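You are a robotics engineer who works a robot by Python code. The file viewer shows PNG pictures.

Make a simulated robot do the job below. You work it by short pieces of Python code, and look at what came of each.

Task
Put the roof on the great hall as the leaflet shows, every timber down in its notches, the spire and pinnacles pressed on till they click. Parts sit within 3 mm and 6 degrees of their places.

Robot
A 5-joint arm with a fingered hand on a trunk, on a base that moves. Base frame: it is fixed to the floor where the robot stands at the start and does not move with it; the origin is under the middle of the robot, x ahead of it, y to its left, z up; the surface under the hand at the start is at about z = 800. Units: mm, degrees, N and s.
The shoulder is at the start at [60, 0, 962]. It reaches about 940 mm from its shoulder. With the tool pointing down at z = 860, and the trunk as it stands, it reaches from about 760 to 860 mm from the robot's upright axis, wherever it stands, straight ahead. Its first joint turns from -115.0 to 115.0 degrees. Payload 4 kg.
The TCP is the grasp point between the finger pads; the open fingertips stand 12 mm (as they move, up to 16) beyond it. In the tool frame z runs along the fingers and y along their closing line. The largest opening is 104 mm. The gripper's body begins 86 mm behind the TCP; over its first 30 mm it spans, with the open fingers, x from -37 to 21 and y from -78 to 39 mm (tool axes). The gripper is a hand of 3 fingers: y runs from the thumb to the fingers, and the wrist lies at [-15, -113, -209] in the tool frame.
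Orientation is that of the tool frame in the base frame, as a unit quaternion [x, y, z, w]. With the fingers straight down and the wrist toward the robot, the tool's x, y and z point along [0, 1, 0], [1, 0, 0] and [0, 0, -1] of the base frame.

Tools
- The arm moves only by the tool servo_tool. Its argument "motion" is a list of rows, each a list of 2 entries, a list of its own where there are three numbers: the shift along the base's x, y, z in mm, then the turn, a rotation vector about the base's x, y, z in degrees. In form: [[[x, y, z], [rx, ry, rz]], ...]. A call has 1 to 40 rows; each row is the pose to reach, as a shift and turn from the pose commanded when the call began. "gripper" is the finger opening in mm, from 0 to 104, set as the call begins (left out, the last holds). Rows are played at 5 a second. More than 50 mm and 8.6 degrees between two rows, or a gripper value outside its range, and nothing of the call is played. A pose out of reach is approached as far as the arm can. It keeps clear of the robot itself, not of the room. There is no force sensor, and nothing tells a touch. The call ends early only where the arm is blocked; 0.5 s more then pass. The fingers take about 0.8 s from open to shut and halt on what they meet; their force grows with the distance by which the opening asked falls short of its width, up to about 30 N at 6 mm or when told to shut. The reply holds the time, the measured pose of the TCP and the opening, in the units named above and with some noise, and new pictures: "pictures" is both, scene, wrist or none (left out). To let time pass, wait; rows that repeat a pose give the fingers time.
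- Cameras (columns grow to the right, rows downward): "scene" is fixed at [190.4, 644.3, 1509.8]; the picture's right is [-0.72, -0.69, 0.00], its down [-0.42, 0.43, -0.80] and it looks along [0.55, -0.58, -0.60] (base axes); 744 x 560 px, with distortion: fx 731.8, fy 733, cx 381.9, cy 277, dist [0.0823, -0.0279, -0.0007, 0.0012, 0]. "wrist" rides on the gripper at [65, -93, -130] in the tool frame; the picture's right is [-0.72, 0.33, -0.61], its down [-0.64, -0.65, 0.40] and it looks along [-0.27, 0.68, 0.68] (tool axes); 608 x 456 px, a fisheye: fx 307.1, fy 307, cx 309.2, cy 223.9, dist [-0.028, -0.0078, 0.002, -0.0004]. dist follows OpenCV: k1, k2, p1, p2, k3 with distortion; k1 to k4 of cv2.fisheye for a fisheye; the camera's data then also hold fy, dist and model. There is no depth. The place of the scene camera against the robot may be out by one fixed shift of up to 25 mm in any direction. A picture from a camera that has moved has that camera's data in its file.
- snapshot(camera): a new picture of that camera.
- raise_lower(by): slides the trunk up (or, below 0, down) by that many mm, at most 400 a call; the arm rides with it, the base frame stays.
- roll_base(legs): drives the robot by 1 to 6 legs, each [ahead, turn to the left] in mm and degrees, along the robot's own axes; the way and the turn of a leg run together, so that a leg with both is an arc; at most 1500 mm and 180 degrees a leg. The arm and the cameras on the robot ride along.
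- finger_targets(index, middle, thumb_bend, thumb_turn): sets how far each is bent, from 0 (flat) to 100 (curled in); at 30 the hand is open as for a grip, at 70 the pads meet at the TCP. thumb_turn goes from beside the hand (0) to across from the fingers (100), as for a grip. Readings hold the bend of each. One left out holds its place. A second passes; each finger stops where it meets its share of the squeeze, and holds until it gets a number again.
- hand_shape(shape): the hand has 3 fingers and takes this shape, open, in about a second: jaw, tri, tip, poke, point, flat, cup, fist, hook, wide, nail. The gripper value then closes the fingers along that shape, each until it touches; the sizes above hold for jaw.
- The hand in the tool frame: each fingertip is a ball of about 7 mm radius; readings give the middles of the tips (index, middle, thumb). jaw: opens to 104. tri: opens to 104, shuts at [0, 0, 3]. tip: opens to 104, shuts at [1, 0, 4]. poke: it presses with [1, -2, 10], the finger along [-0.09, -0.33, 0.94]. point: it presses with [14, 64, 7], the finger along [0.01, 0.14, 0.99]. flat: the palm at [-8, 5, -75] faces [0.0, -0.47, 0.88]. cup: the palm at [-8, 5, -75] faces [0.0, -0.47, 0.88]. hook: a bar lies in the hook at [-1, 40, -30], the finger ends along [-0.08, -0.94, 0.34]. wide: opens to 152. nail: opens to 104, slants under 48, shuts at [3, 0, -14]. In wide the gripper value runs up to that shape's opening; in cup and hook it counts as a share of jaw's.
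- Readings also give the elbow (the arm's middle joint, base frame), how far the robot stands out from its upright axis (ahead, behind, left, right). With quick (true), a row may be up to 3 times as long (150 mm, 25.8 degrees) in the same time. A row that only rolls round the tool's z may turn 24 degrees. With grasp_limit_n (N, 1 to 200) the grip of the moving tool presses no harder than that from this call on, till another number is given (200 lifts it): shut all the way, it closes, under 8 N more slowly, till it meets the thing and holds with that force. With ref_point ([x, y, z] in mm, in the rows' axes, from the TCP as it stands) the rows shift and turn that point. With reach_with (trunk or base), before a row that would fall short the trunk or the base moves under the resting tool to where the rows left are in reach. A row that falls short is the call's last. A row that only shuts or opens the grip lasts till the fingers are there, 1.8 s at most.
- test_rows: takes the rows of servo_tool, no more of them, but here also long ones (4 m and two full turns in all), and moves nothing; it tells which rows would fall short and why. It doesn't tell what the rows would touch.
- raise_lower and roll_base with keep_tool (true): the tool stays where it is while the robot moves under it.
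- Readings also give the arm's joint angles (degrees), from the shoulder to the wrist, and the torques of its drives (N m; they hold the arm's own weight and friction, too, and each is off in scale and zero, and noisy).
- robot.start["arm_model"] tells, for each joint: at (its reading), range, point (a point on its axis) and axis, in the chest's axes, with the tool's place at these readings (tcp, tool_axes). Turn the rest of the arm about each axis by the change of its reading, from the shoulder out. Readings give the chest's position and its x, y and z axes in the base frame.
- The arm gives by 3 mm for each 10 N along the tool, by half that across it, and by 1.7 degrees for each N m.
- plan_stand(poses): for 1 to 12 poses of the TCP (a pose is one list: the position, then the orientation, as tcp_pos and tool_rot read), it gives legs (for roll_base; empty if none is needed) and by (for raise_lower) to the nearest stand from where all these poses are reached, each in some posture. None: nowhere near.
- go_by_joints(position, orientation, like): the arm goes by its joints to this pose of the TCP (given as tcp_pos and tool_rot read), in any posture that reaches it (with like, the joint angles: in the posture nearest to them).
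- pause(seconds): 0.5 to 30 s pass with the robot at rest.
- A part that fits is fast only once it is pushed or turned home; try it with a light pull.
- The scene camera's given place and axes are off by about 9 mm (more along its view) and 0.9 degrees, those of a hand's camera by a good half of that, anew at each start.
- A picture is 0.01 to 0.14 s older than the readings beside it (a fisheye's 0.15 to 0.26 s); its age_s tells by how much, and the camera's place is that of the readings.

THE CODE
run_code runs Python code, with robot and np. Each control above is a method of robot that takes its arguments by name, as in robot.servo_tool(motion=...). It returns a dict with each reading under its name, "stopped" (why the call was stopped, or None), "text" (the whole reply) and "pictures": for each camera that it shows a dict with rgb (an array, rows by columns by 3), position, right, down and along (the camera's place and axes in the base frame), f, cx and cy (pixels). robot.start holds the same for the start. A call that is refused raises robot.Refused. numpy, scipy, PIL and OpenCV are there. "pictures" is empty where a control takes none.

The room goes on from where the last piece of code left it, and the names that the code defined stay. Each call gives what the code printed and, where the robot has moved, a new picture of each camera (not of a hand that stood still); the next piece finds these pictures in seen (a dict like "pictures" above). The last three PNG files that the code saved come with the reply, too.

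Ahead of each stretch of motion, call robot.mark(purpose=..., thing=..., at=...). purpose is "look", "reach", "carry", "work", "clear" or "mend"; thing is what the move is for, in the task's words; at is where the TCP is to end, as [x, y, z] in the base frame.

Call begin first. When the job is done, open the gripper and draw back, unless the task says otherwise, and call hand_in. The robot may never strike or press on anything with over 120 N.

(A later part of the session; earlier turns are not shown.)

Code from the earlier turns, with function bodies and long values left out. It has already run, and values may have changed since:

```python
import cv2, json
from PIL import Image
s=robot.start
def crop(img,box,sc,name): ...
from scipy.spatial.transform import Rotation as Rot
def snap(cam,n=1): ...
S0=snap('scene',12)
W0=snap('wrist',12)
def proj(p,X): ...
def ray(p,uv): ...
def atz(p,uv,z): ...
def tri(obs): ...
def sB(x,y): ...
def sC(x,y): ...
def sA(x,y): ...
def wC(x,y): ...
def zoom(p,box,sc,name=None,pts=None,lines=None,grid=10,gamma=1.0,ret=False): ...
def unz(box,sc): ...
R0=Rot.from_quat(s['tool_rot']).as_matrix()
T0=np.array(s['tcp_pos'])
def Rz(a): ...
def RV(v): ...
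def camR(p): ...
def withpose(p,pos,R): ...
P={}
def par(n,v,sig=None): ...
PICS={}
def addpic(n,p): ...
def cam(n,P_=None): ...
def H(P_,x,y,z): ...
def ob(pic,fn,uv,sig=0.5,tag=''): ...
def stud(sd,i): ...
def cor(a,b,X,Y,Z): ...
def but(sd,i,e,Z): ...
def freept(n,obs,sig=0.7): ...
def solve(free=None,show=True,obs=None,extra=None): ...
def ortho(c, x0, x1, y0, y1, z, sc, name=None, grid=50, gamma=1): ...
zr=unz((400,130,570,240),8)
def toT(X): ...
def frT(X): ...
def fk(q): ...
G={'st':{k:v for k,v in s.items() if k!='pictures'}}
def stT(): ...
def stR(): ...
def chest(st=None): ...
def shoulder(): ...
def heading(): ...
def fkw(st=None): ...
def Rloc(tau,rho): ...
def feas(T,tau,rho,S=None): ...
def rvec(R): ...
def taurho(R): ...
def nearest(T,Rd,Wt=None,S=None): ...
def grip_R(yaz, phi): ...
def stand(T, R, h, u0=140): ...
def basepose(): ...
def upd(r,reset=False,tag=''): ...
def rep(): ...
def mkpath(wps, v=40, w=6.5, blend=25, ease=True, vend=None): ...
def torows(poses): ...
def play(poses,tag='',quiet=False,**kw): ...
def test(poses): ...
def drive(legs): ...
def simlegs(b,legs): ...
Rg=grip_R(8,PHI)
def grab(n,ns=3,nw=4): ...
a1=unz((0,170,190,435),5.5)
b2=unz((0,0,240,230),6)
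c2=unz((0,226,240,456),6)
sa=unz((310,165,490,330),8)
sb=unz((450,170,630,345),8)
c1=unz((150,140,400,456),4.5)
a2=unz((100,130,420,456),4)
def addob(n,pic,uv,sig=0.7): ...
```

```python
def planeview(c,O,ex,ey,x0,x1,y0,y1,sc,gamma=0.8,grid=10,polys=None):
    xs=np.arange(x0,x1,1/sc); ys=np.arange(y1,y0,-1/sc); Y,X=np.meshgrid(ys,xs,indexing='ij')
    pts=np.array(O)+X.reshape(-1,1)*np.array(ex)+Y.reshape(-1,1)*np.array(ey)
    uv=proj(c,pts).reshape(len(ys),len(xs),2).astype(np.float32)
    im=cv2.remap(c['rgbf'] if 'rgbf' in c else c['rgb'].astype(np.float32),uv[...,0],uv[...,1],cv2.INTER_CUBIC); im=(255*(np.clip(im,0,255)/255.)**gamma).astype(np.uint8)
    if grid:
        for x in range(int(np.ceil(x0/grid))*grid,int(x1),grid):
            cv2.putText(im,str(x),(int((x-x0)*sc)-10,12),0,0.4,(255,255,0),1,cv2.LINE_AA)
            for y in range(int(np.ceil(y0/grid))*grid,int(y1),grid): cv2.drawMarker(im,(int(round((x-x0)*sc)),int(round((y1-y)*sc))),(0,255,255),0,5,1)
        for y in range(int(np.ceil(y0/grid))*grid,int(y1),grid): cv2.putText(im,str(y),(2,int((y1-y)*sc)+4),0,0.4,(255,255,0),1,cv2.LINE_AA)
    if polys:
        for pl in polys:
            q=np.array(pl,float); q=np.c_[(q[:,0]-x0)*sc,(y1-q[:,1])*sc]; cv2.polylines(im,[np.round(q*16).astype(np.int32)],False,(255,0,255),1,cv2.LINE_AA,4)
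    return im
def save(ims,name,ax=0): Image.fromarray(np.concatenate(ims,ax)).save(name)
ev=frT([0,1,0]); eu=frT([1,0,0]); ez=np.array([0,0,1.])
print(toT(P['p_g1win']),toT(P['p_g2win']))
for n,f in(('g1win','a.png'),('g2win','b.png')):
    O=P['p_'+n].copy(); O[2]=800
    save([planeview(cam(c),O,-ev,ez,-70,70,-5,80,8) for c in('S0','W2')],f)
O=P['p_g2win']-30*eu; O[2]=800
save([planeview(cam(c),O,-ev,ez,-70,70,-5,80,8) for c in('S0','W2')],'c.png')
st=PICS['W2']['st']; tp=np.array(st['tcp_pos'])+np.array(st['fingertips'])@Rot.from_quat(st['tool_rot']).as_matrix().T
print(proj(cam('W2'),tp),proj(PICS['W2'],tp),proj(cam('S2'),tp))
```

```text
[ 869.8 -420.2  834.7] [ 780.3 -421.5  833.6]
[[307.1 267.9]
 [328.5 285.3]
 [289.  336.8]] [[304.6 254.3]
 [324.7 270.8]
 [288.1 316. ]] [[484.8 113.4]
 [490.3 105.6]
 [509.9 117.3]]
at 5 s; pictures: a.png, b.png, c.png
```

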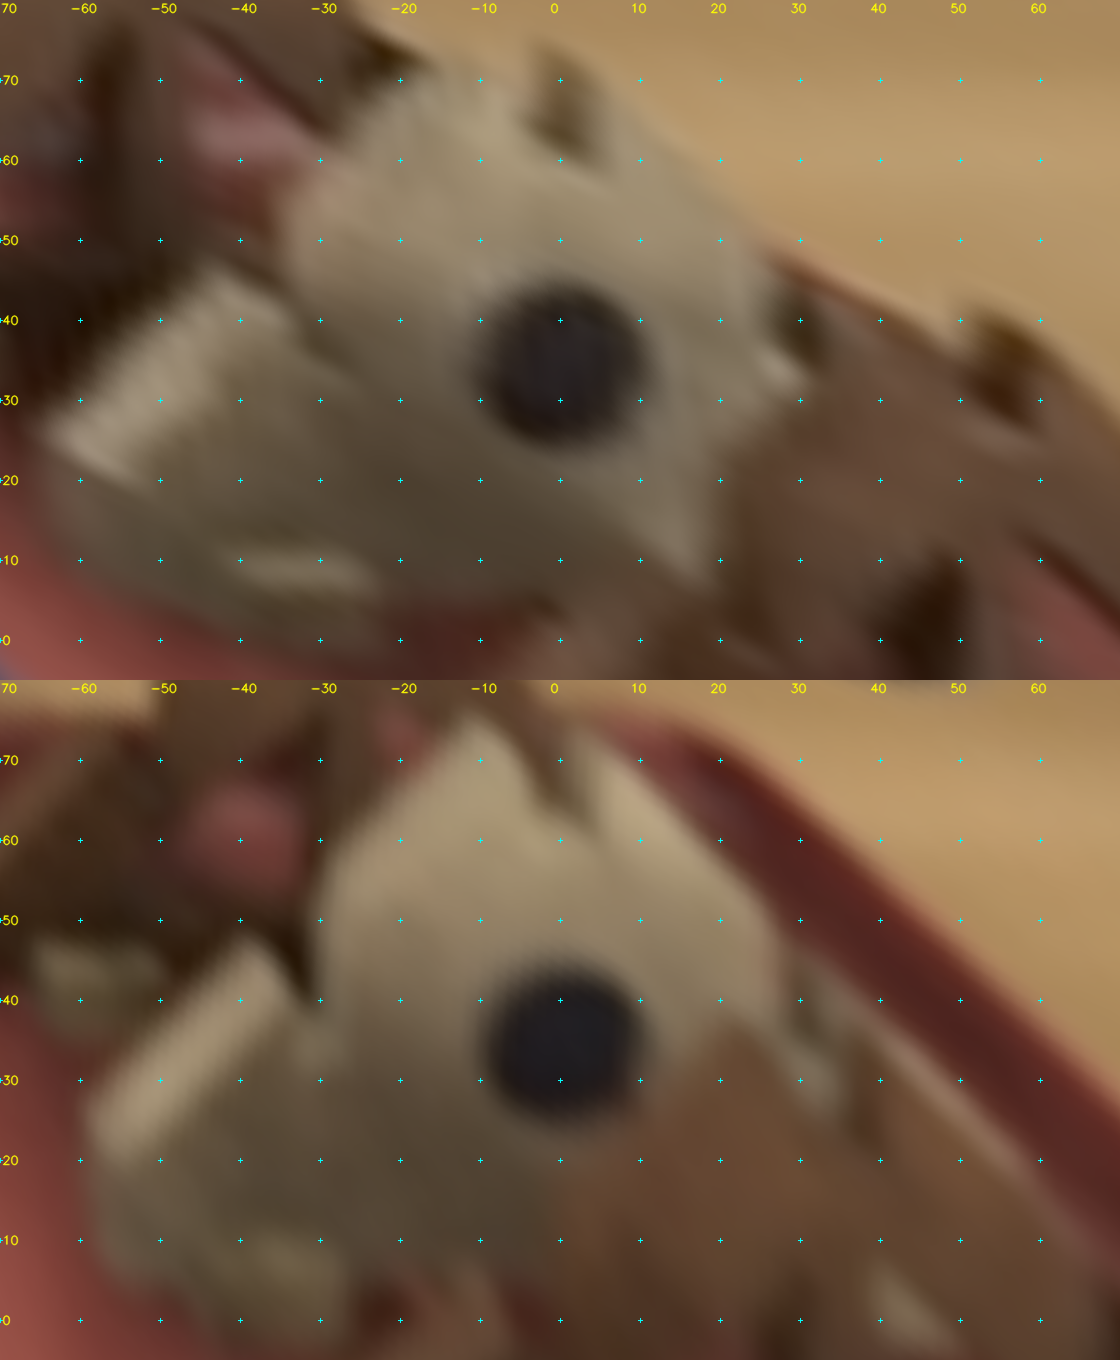

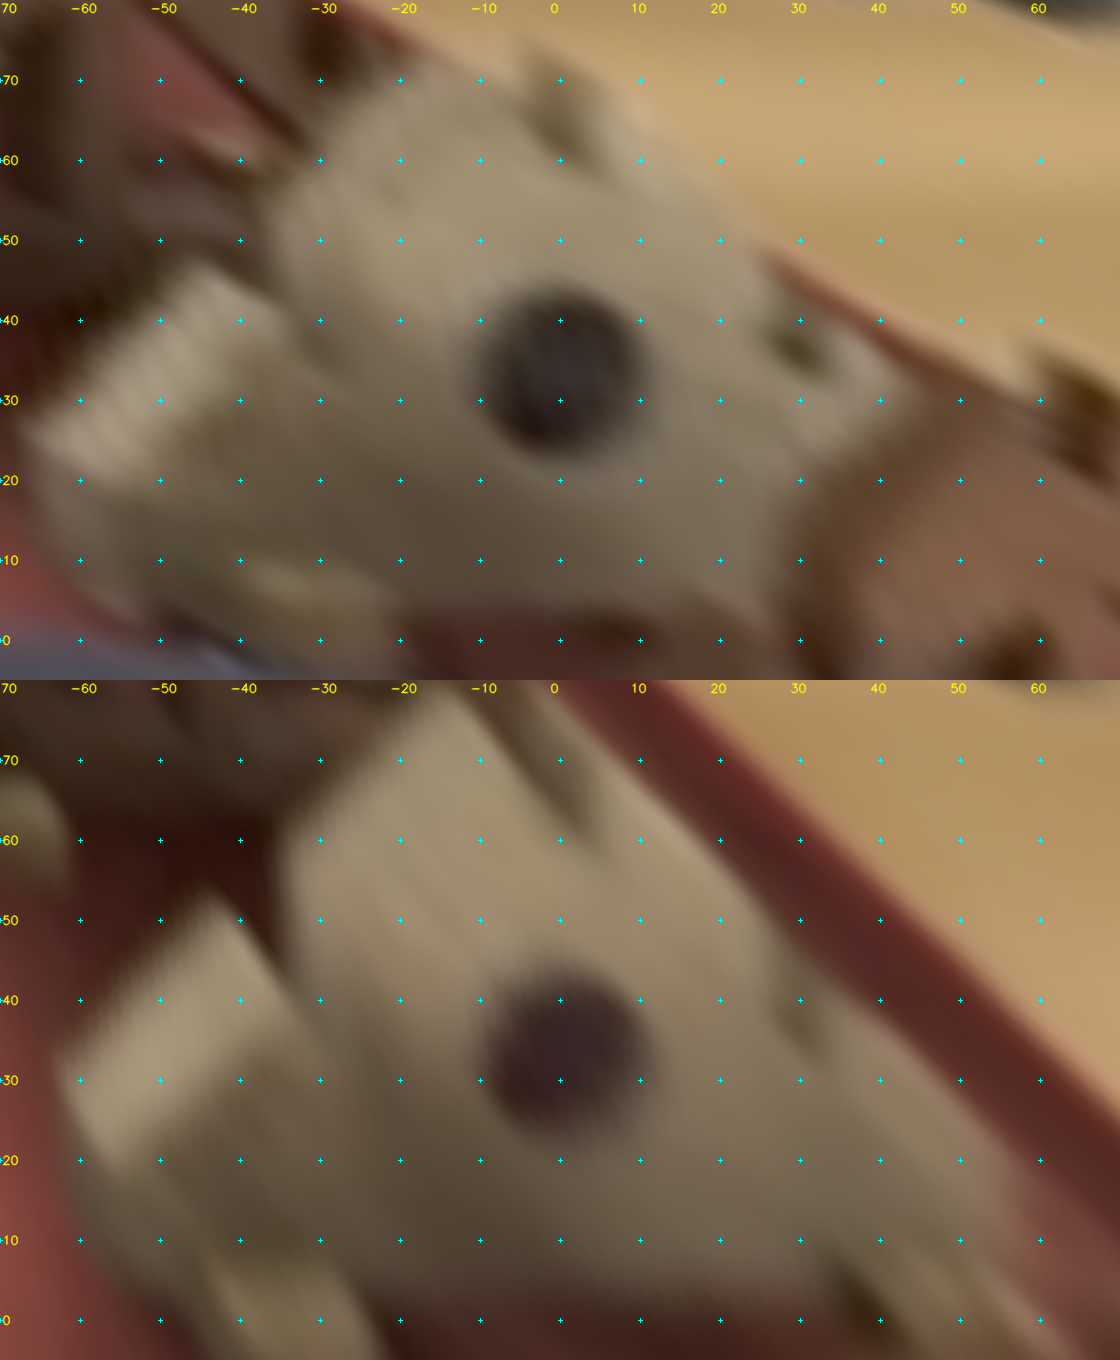

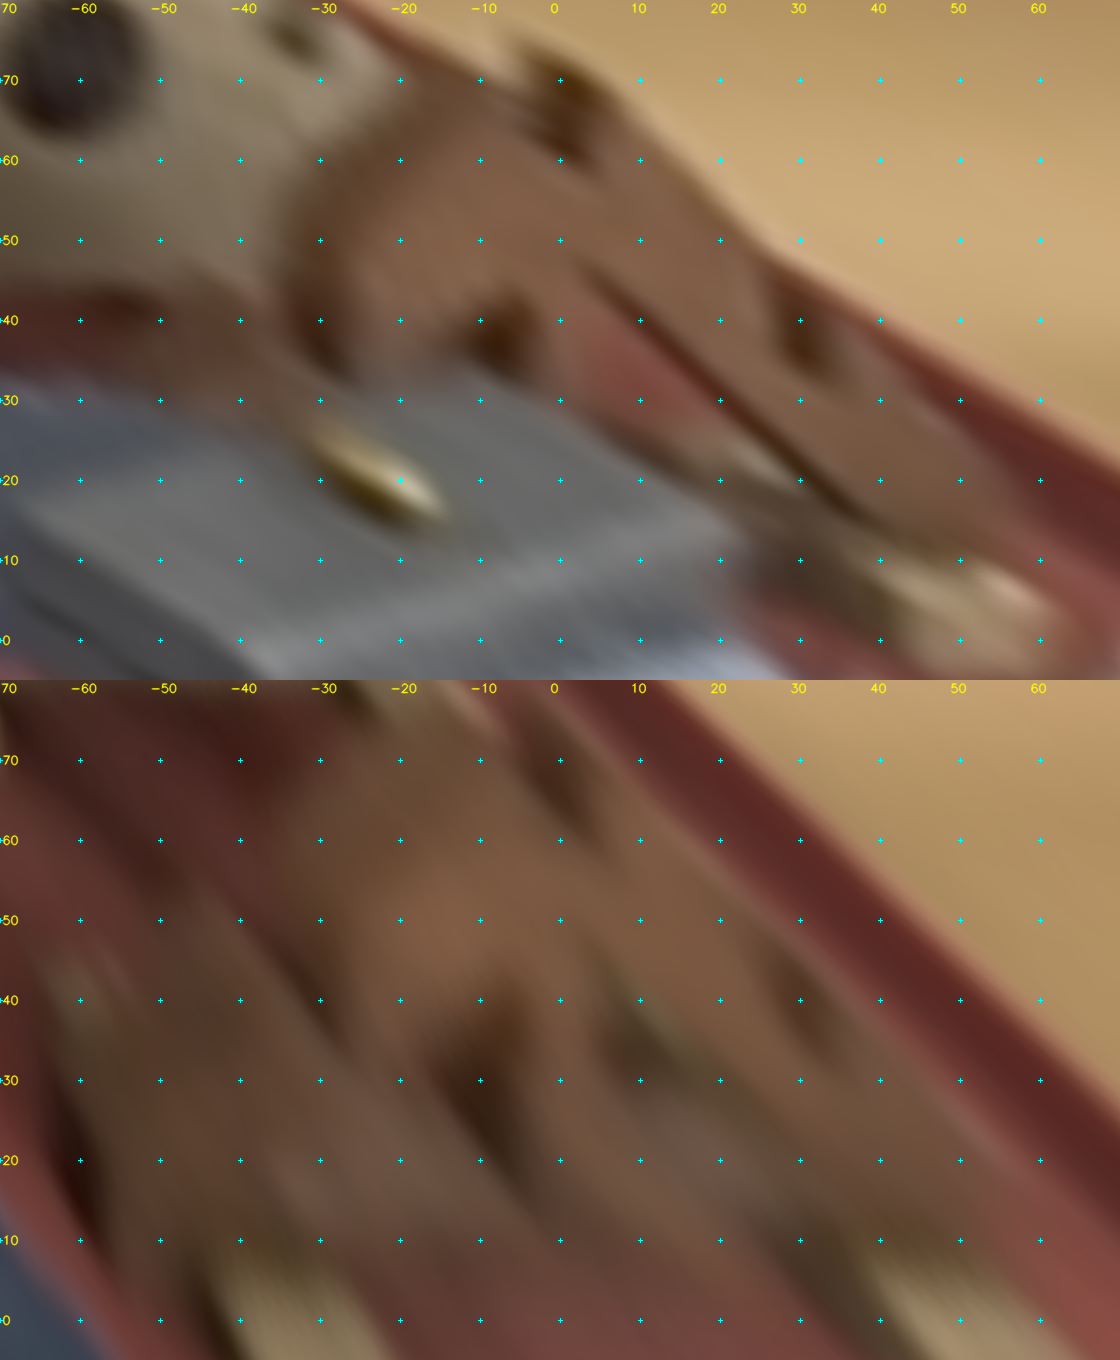

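```python
def toolpose(n):
    st=PICS[n]['st'] if 'st' in PICS[n] else s
    return np.array(st['tcp_pos']),Rot.from_quat(st['tool_rot']).as_matrix()
def toolpts(n,X): T,R=toolpose(n); return T+np.atleast_2d(X)@R.T
Rc=R0.T@PICS['W0']['R']; cpos=R0.T@(W0['position']-T0); print(cpos,cpos+Rc@P['w_t'])
pts=lambda n:np.r_[toolpts(n,[cpos,cpos+Rc@P['w_t']]),toolpts(n,PICS[n]['st']['fingertips'] if 'st' in PICS[n] else s['fingertips'])]
zoom(PICS['S2'],(455,0,585,135),10,'a.png',pts=proj(cam('S2'),pts('S2')),gamma=0.55)
zoom(PICS['S1'],(315,0,515,195),7,'b.png',pts=proj(cam('S1'),pts('S1')),gamma=0.55)
zoom(PICS['S0'],(590,10,690,110),10,'c.png',pts=proj(cam('S0'),pts('S0')),gamma=0.55)
for n in('W0','W1','W2'):
    T,R=toolpose(n); print(R.T@(PICS[n]['position']-T),rvec(R.T@PICS[n]['R']@Rc.T))
```

```text
[  64.5  -94.6 -132.3] [  65.9  -80.1 -123.4]
[  64.5  -94.6 -132.3] [0. 0. 0.]
[  64.4  -94.1 -130.7] [0.1 0.1 0.1]
[  64.9  -93.6 -129.7] [-0.2  0.2  0.1]
at 5 s; pictures: a.png, b.png, c.png
```

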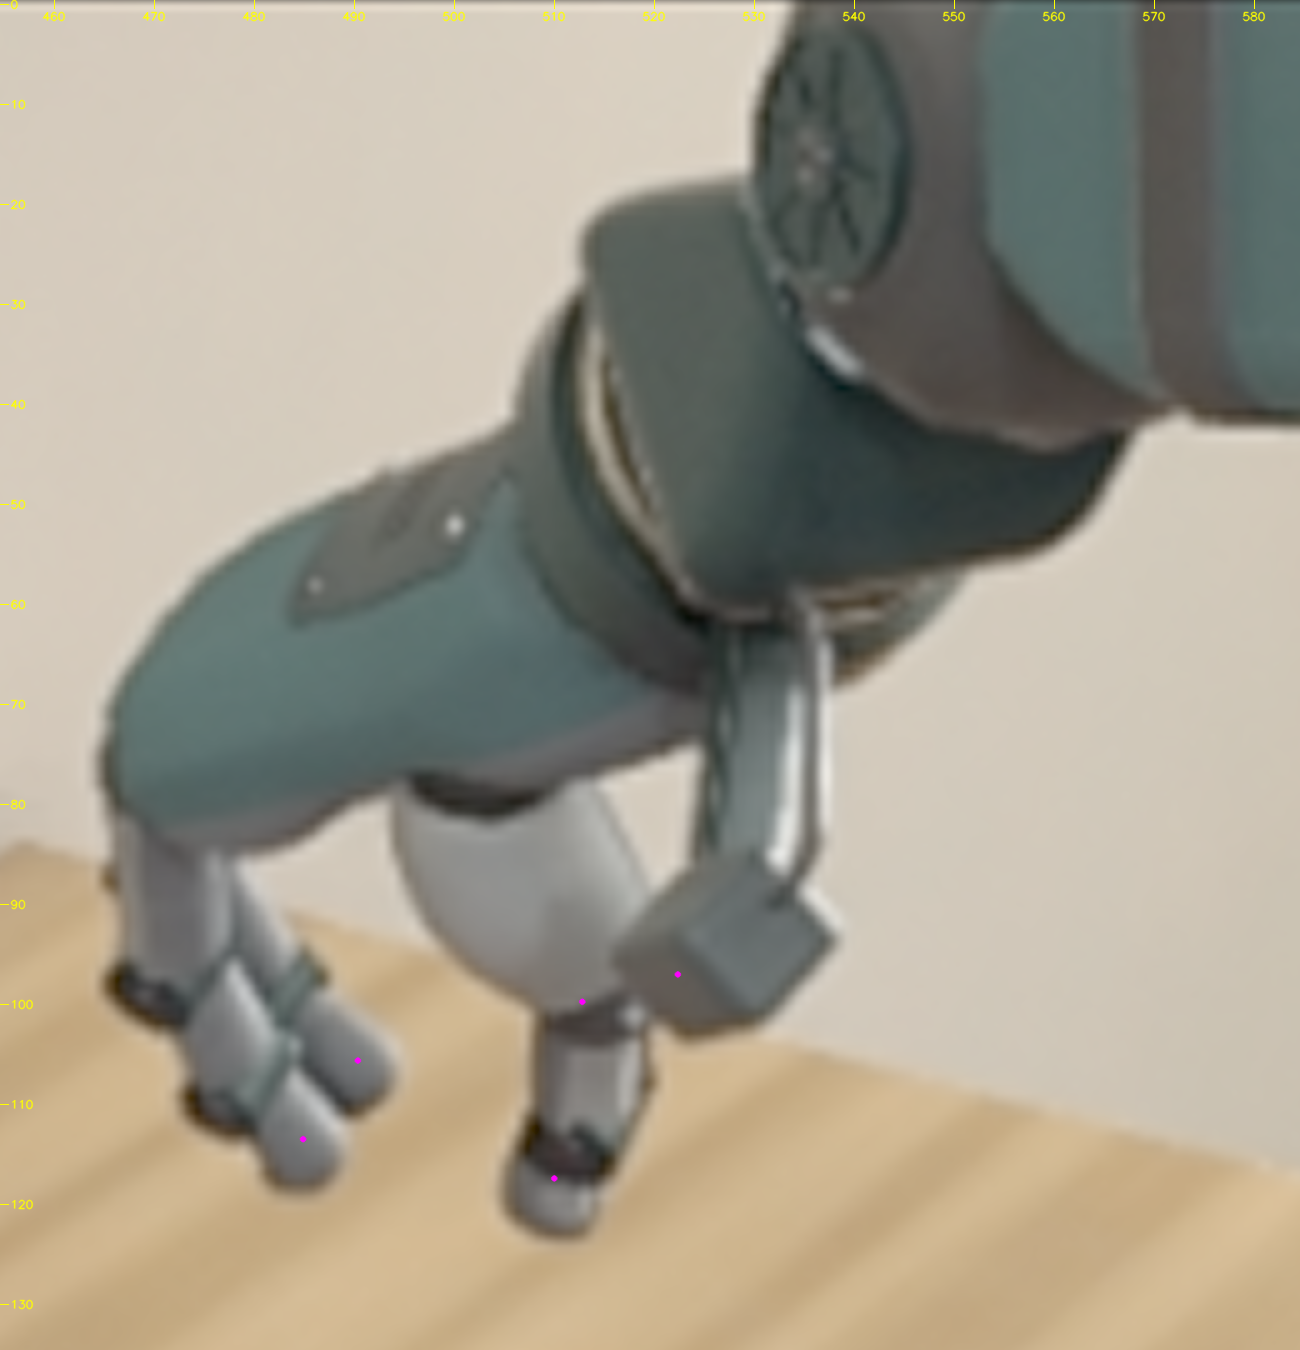

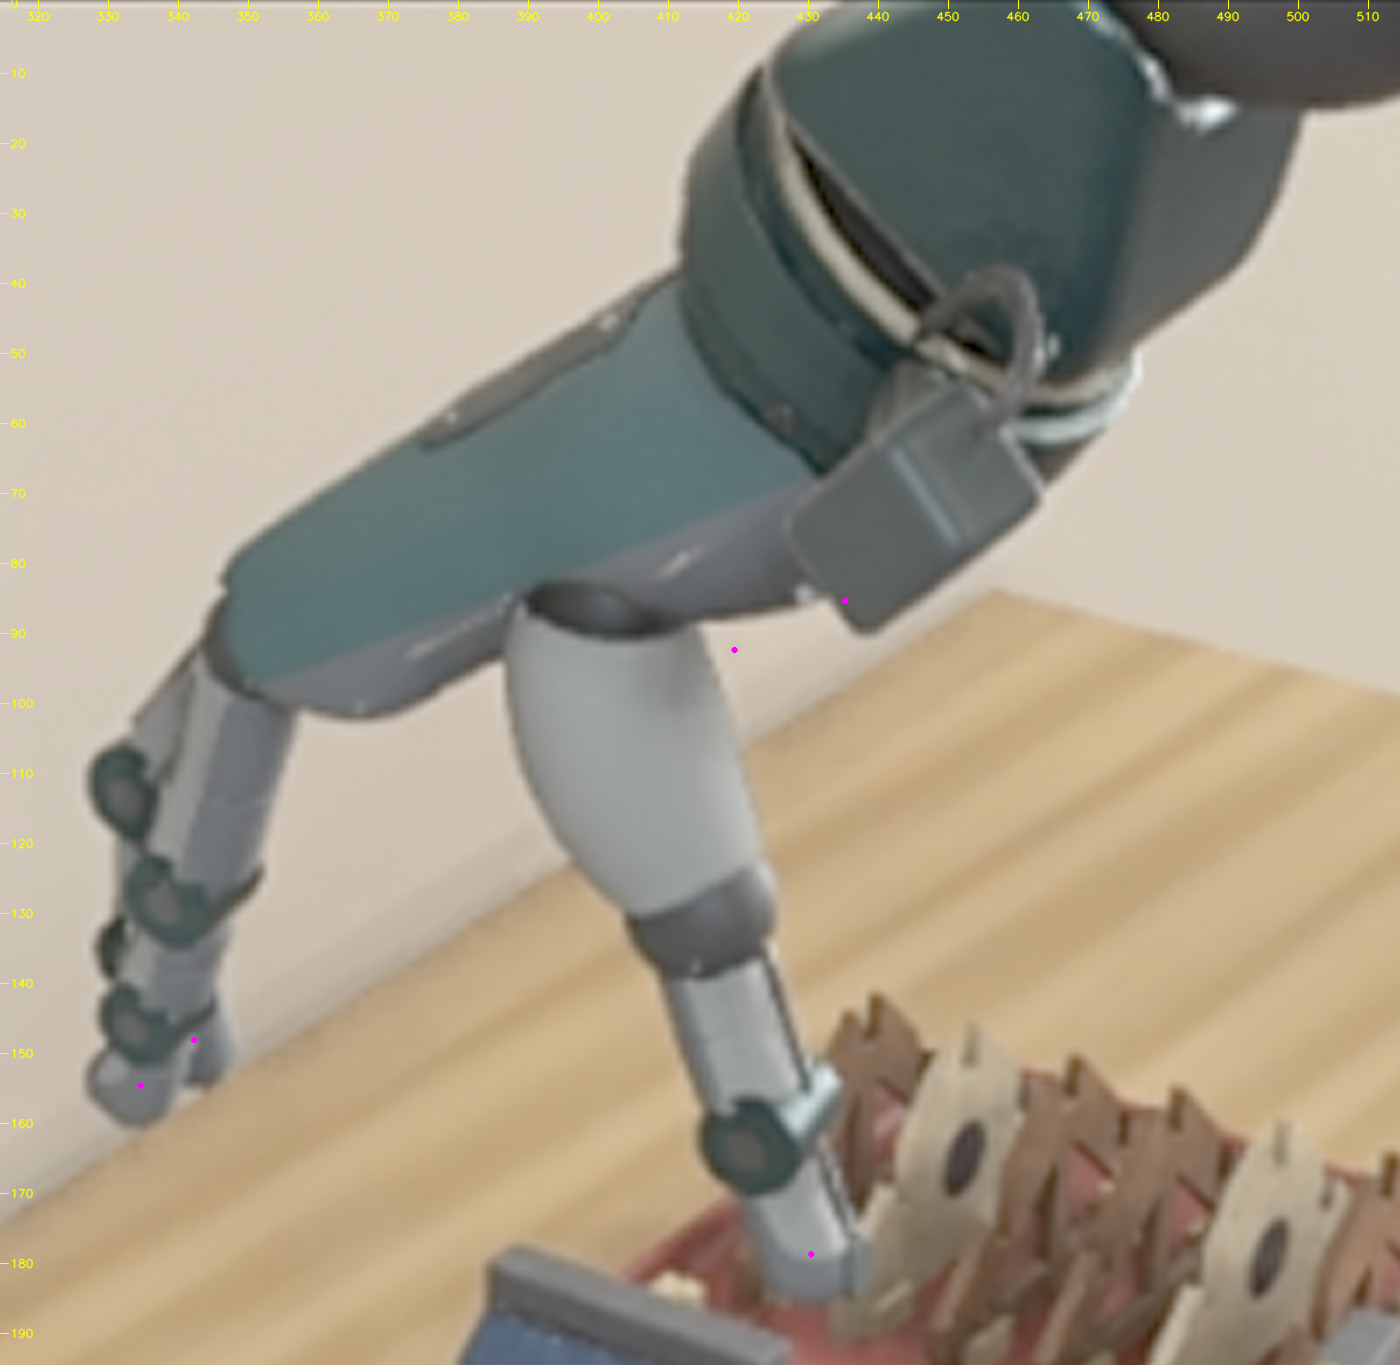

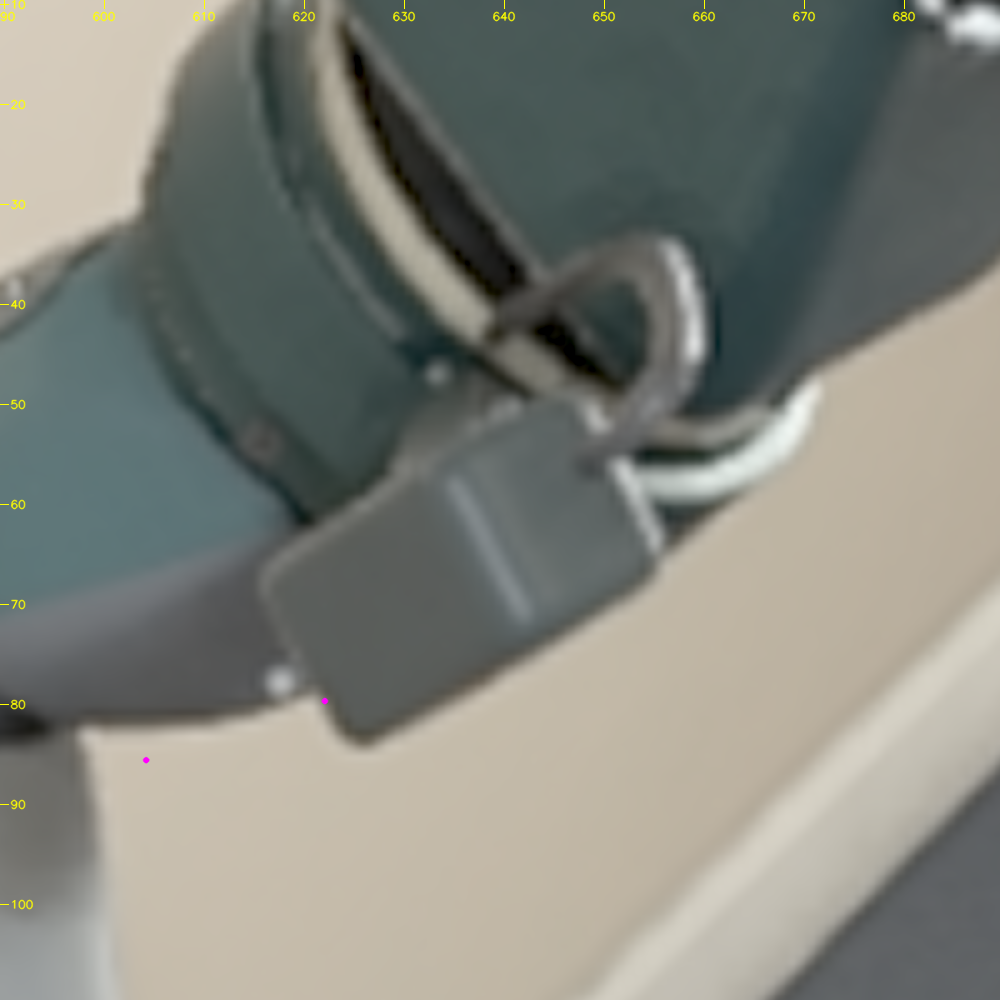

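```python
print(PICS['W2']['position'],seen['wrist']['position'])
for i in range(4):
    r=robot.pause(seconds=0.5); p=robot.snapshot(camera='wrist')['pictures']['wrist']
    print(r['t'],r['tcp_pos'],r['tool_rot'],r['chest position'],r['joint angles'],r['finger_gap'],p['position'],np.round(rvec(camR(p)@PICS['W2']['R'].T),2).tolist())
print(G['T'])
```

```text
[ 682.5 -129.4 1088.2] [ 682.5 -129.4 1088.2]
5.3 [789.0, -232.4, 999.9] [0.652, 0.726, -0.142, 0.167] [137.0, 15.4, 962.0] [35.8, 21.5, 0.0, 85.8, 0.0, 28.2, -37.7] 24.4 [ 682.4 -129.4 1088.2] [-0.01, -0.02, -0.0]
5.8 [789.0, -232.3, 1000.0] [0.652, 0.726, -0.141, 0.167] [137.0, 15.4, 962.0] [35.8, 21.5, 0.0, 85.8, 0.0, 28.2, -37.7] 24.4 [ 682.4 -129.3 1088.3] [-0.01, -0.02, 0.01]
6.3 [789.0, -232.4, 999.9] [0.652, 0.726, -0.141, 0.167] [137.0, 15.4, 962.0] [35.8, 21.5, 0.0, 85.8, 0.0, 28.2, -37.7] 24.4 [ 682.4 -129.3 1088.3] [-0.01, -0.02, 0.0]
6.8 [789.0, -232.4, 1000.0] [0.652, 0.726, -0.141, 0.167] [137.0, 15.4, 962.0] [35.8, 21.5, 0.0, 85.8, 0.0, 28.2, -37.7] 24.4 [ 682.4 -129.4 1088.3] [-0.01, -0.02, -0.0]
[ 790.  -232.3 1000. ]
at 7 s; pictures: scene, wrist
```

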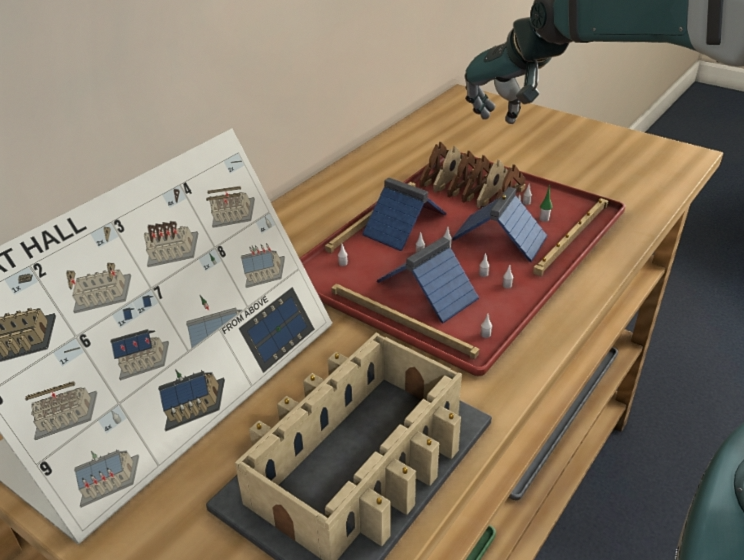

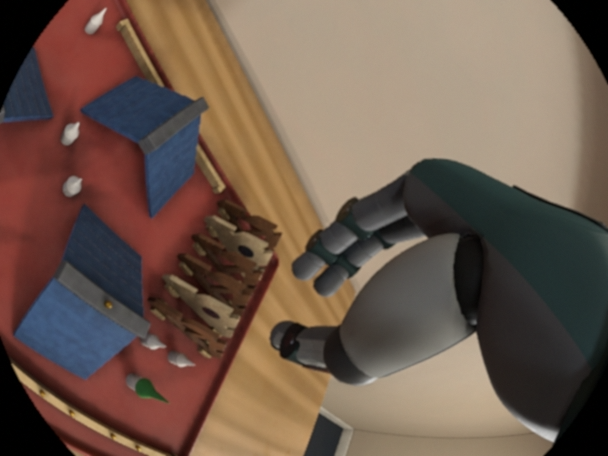

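```python
zg=Rg[:,2]
Tg=frT([783.3,-404.5,849.3]); Tpre=Tg-zg*38
t_,r_,e_=nearest(Tg,Rg); print(t_,r_,e_)
robot.mark(purpose='reach',thing='gable',at=Tg.tolist())
play(mkpath([(Tpre-zg*30,t_,r_),(Tpre,t_,r_)],v=30),gripper=15); grab('3')
zoom(PICS['W3'],(130,160,400,440),5,'a.png',gamma=0.7)
zoom(PICS['S3'],(420,100,560,230),9,'b.png',gamma=0.7)
```

```text
46.5152696610563 -44.133575580399665 [ 0.2 -0.1  0.2]
t=8.6 stop=None T=[ 828.8 -271.1  882.1] Tt=[ 783.  -383.8  882.1] dT=[-0.5  1.4  0.1] dR=[0.1 0.1 0.2] fk-dT=[-0.4 -0.   0.4] fk-dR=[ 0.   0.  -0.2] gap=12.8 base=[137.7  -3.8   5. ]
  q=[37.2, 35.8, 0.0, 84.1, 0.0, 13.8, -44.0] tq=[0.44, -22.72, -0.29, -10.09, 0.05, -0.92, 0.0] tips=[[6.6, 13.9, 3.4], [-11.6, 15.5, 4.3], [0.5, -15.7, 3.3]]
at 9 s; pictures: scene, wrist, a.png, b.png
```

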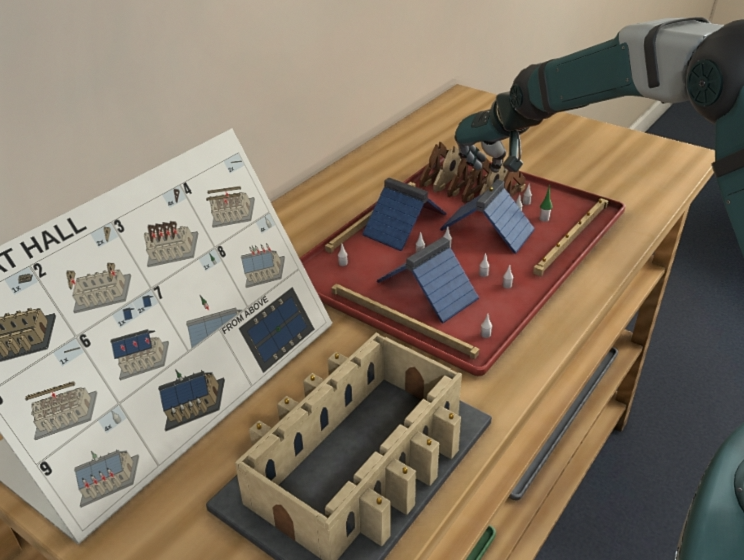

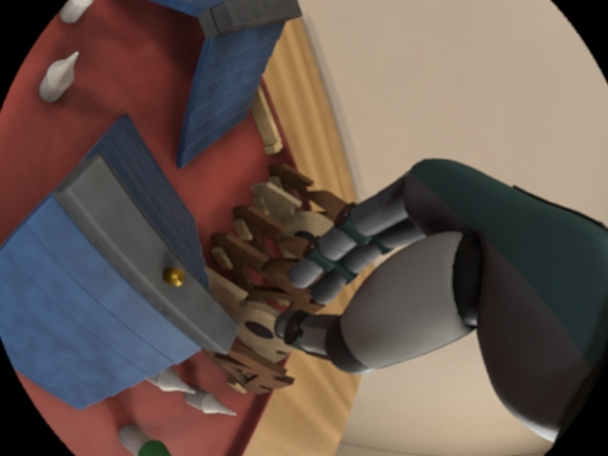

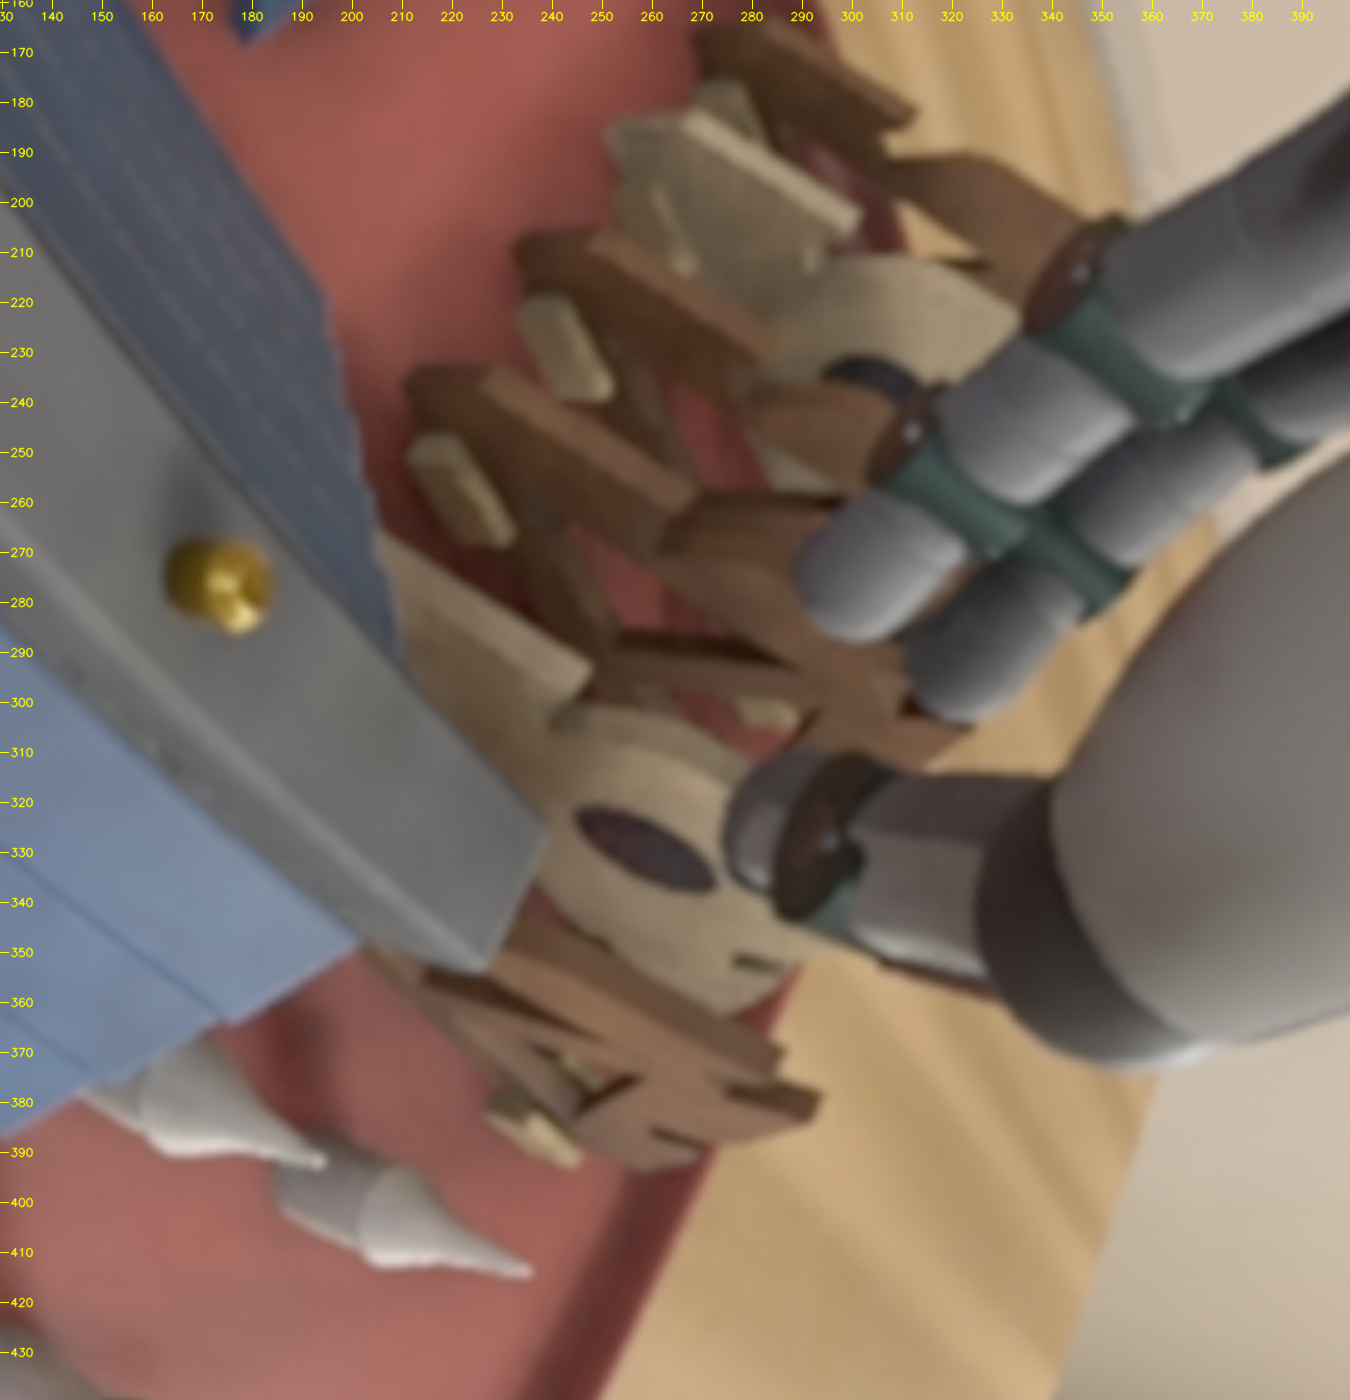

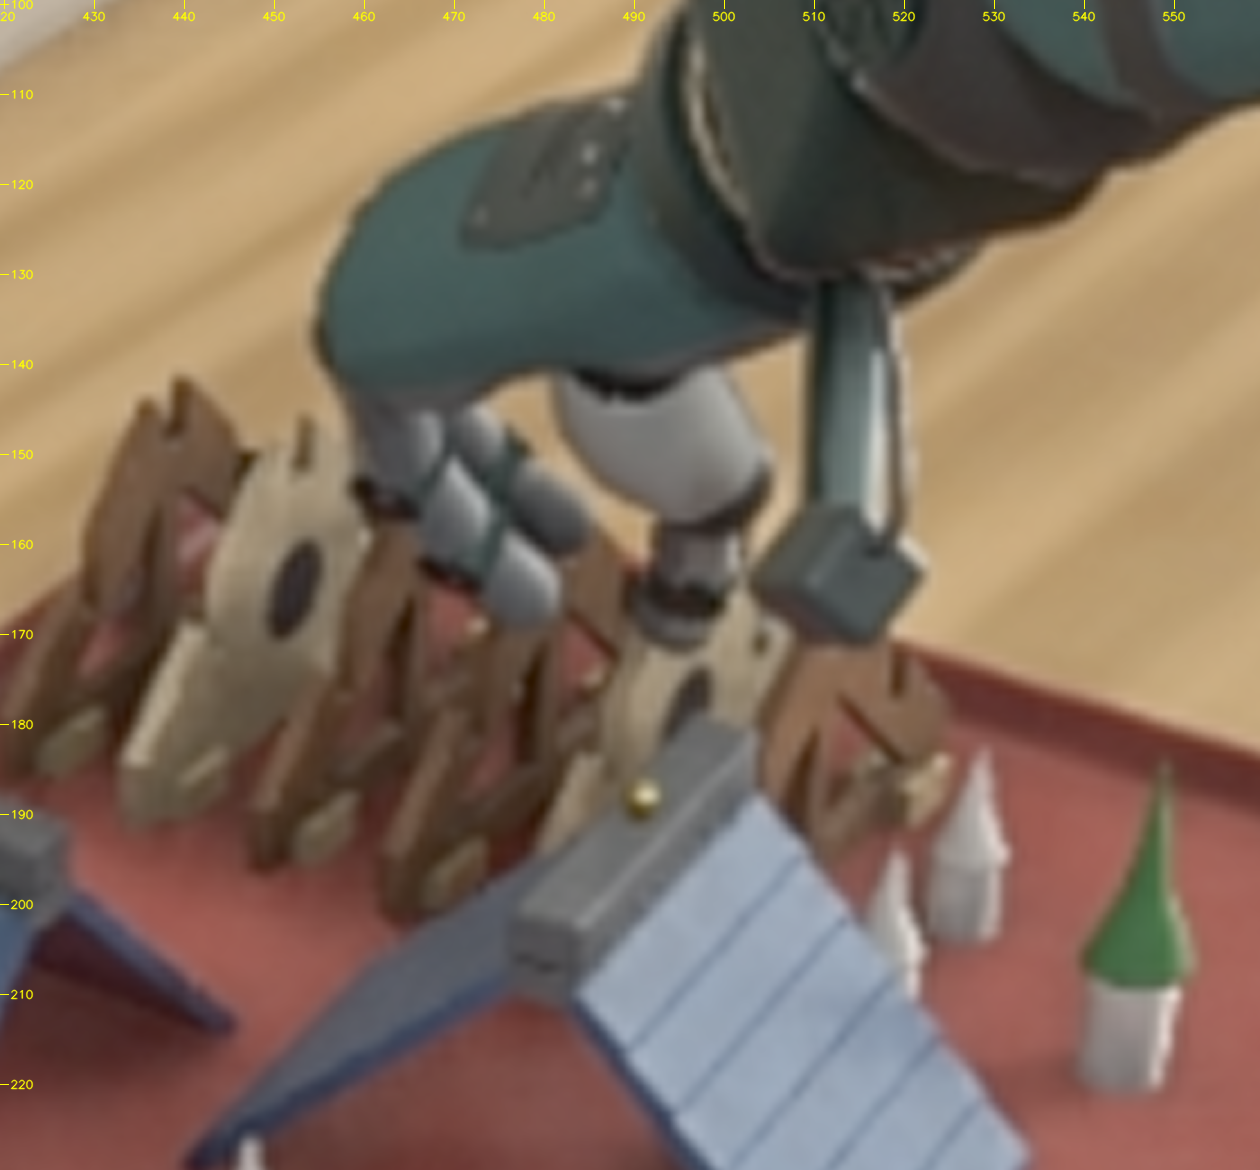

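```python
box=(300,130,640,390)
save([zoom(PICS['S2'],box,3,ret=True,grid=20),zoom(PICS['S3'],box,3,ret=True,grid=20)],'a.png')
d=np.abs(PICS['S2']['rgbf']-PICS['S3']['rgbf']).max(2); Image.fromarray(np.clip(d*5,0,255).astype(np.uint8)).resize((1488,1120)).save('b.png')
zoom(PICS['W3'],(0,0,320,456),3.2,'c.png',gamma=0.8)
s3=unz((420,100,560,230),9); w3=unz((130,160,400,440),5)
for n,a,b in [('Cstud',s3(643,797),w3(222,582)),('Ct1',s3(757,738),w3(483,968)),('Ct2',s3(700,722),w3(549,827))]:
    X,e=tri([(cam('S3'),a),(cam('W3'),b)]); print(n,X,e,P['p_'+n],X-P['p_'+n])
```

```text
Cstud [ 771.1 -208.9  883.2] [array([-0., -0.]), array([-0.1,  0.2])] [ 740.5 -201.2  883.9] [30.6 -7.7 -0.7]
Ct1 [ 778.4 -255.4  872.7] [array([ 0.4, -0.1]), array([-0.3, -1.6])] [ 745.9 -242.5  878.3] [ 32.5 -12.9  -5.6]
Ct2 [ 792.5 -255.3  870.5] [array([-0.3, -0.1]), array([-0.4,  1.1])] [ 757.8 -238.6  878.3] [ 34.8 -16.8  -7.8]
at 9 s; pictures: a.png, b.png, c.png
```

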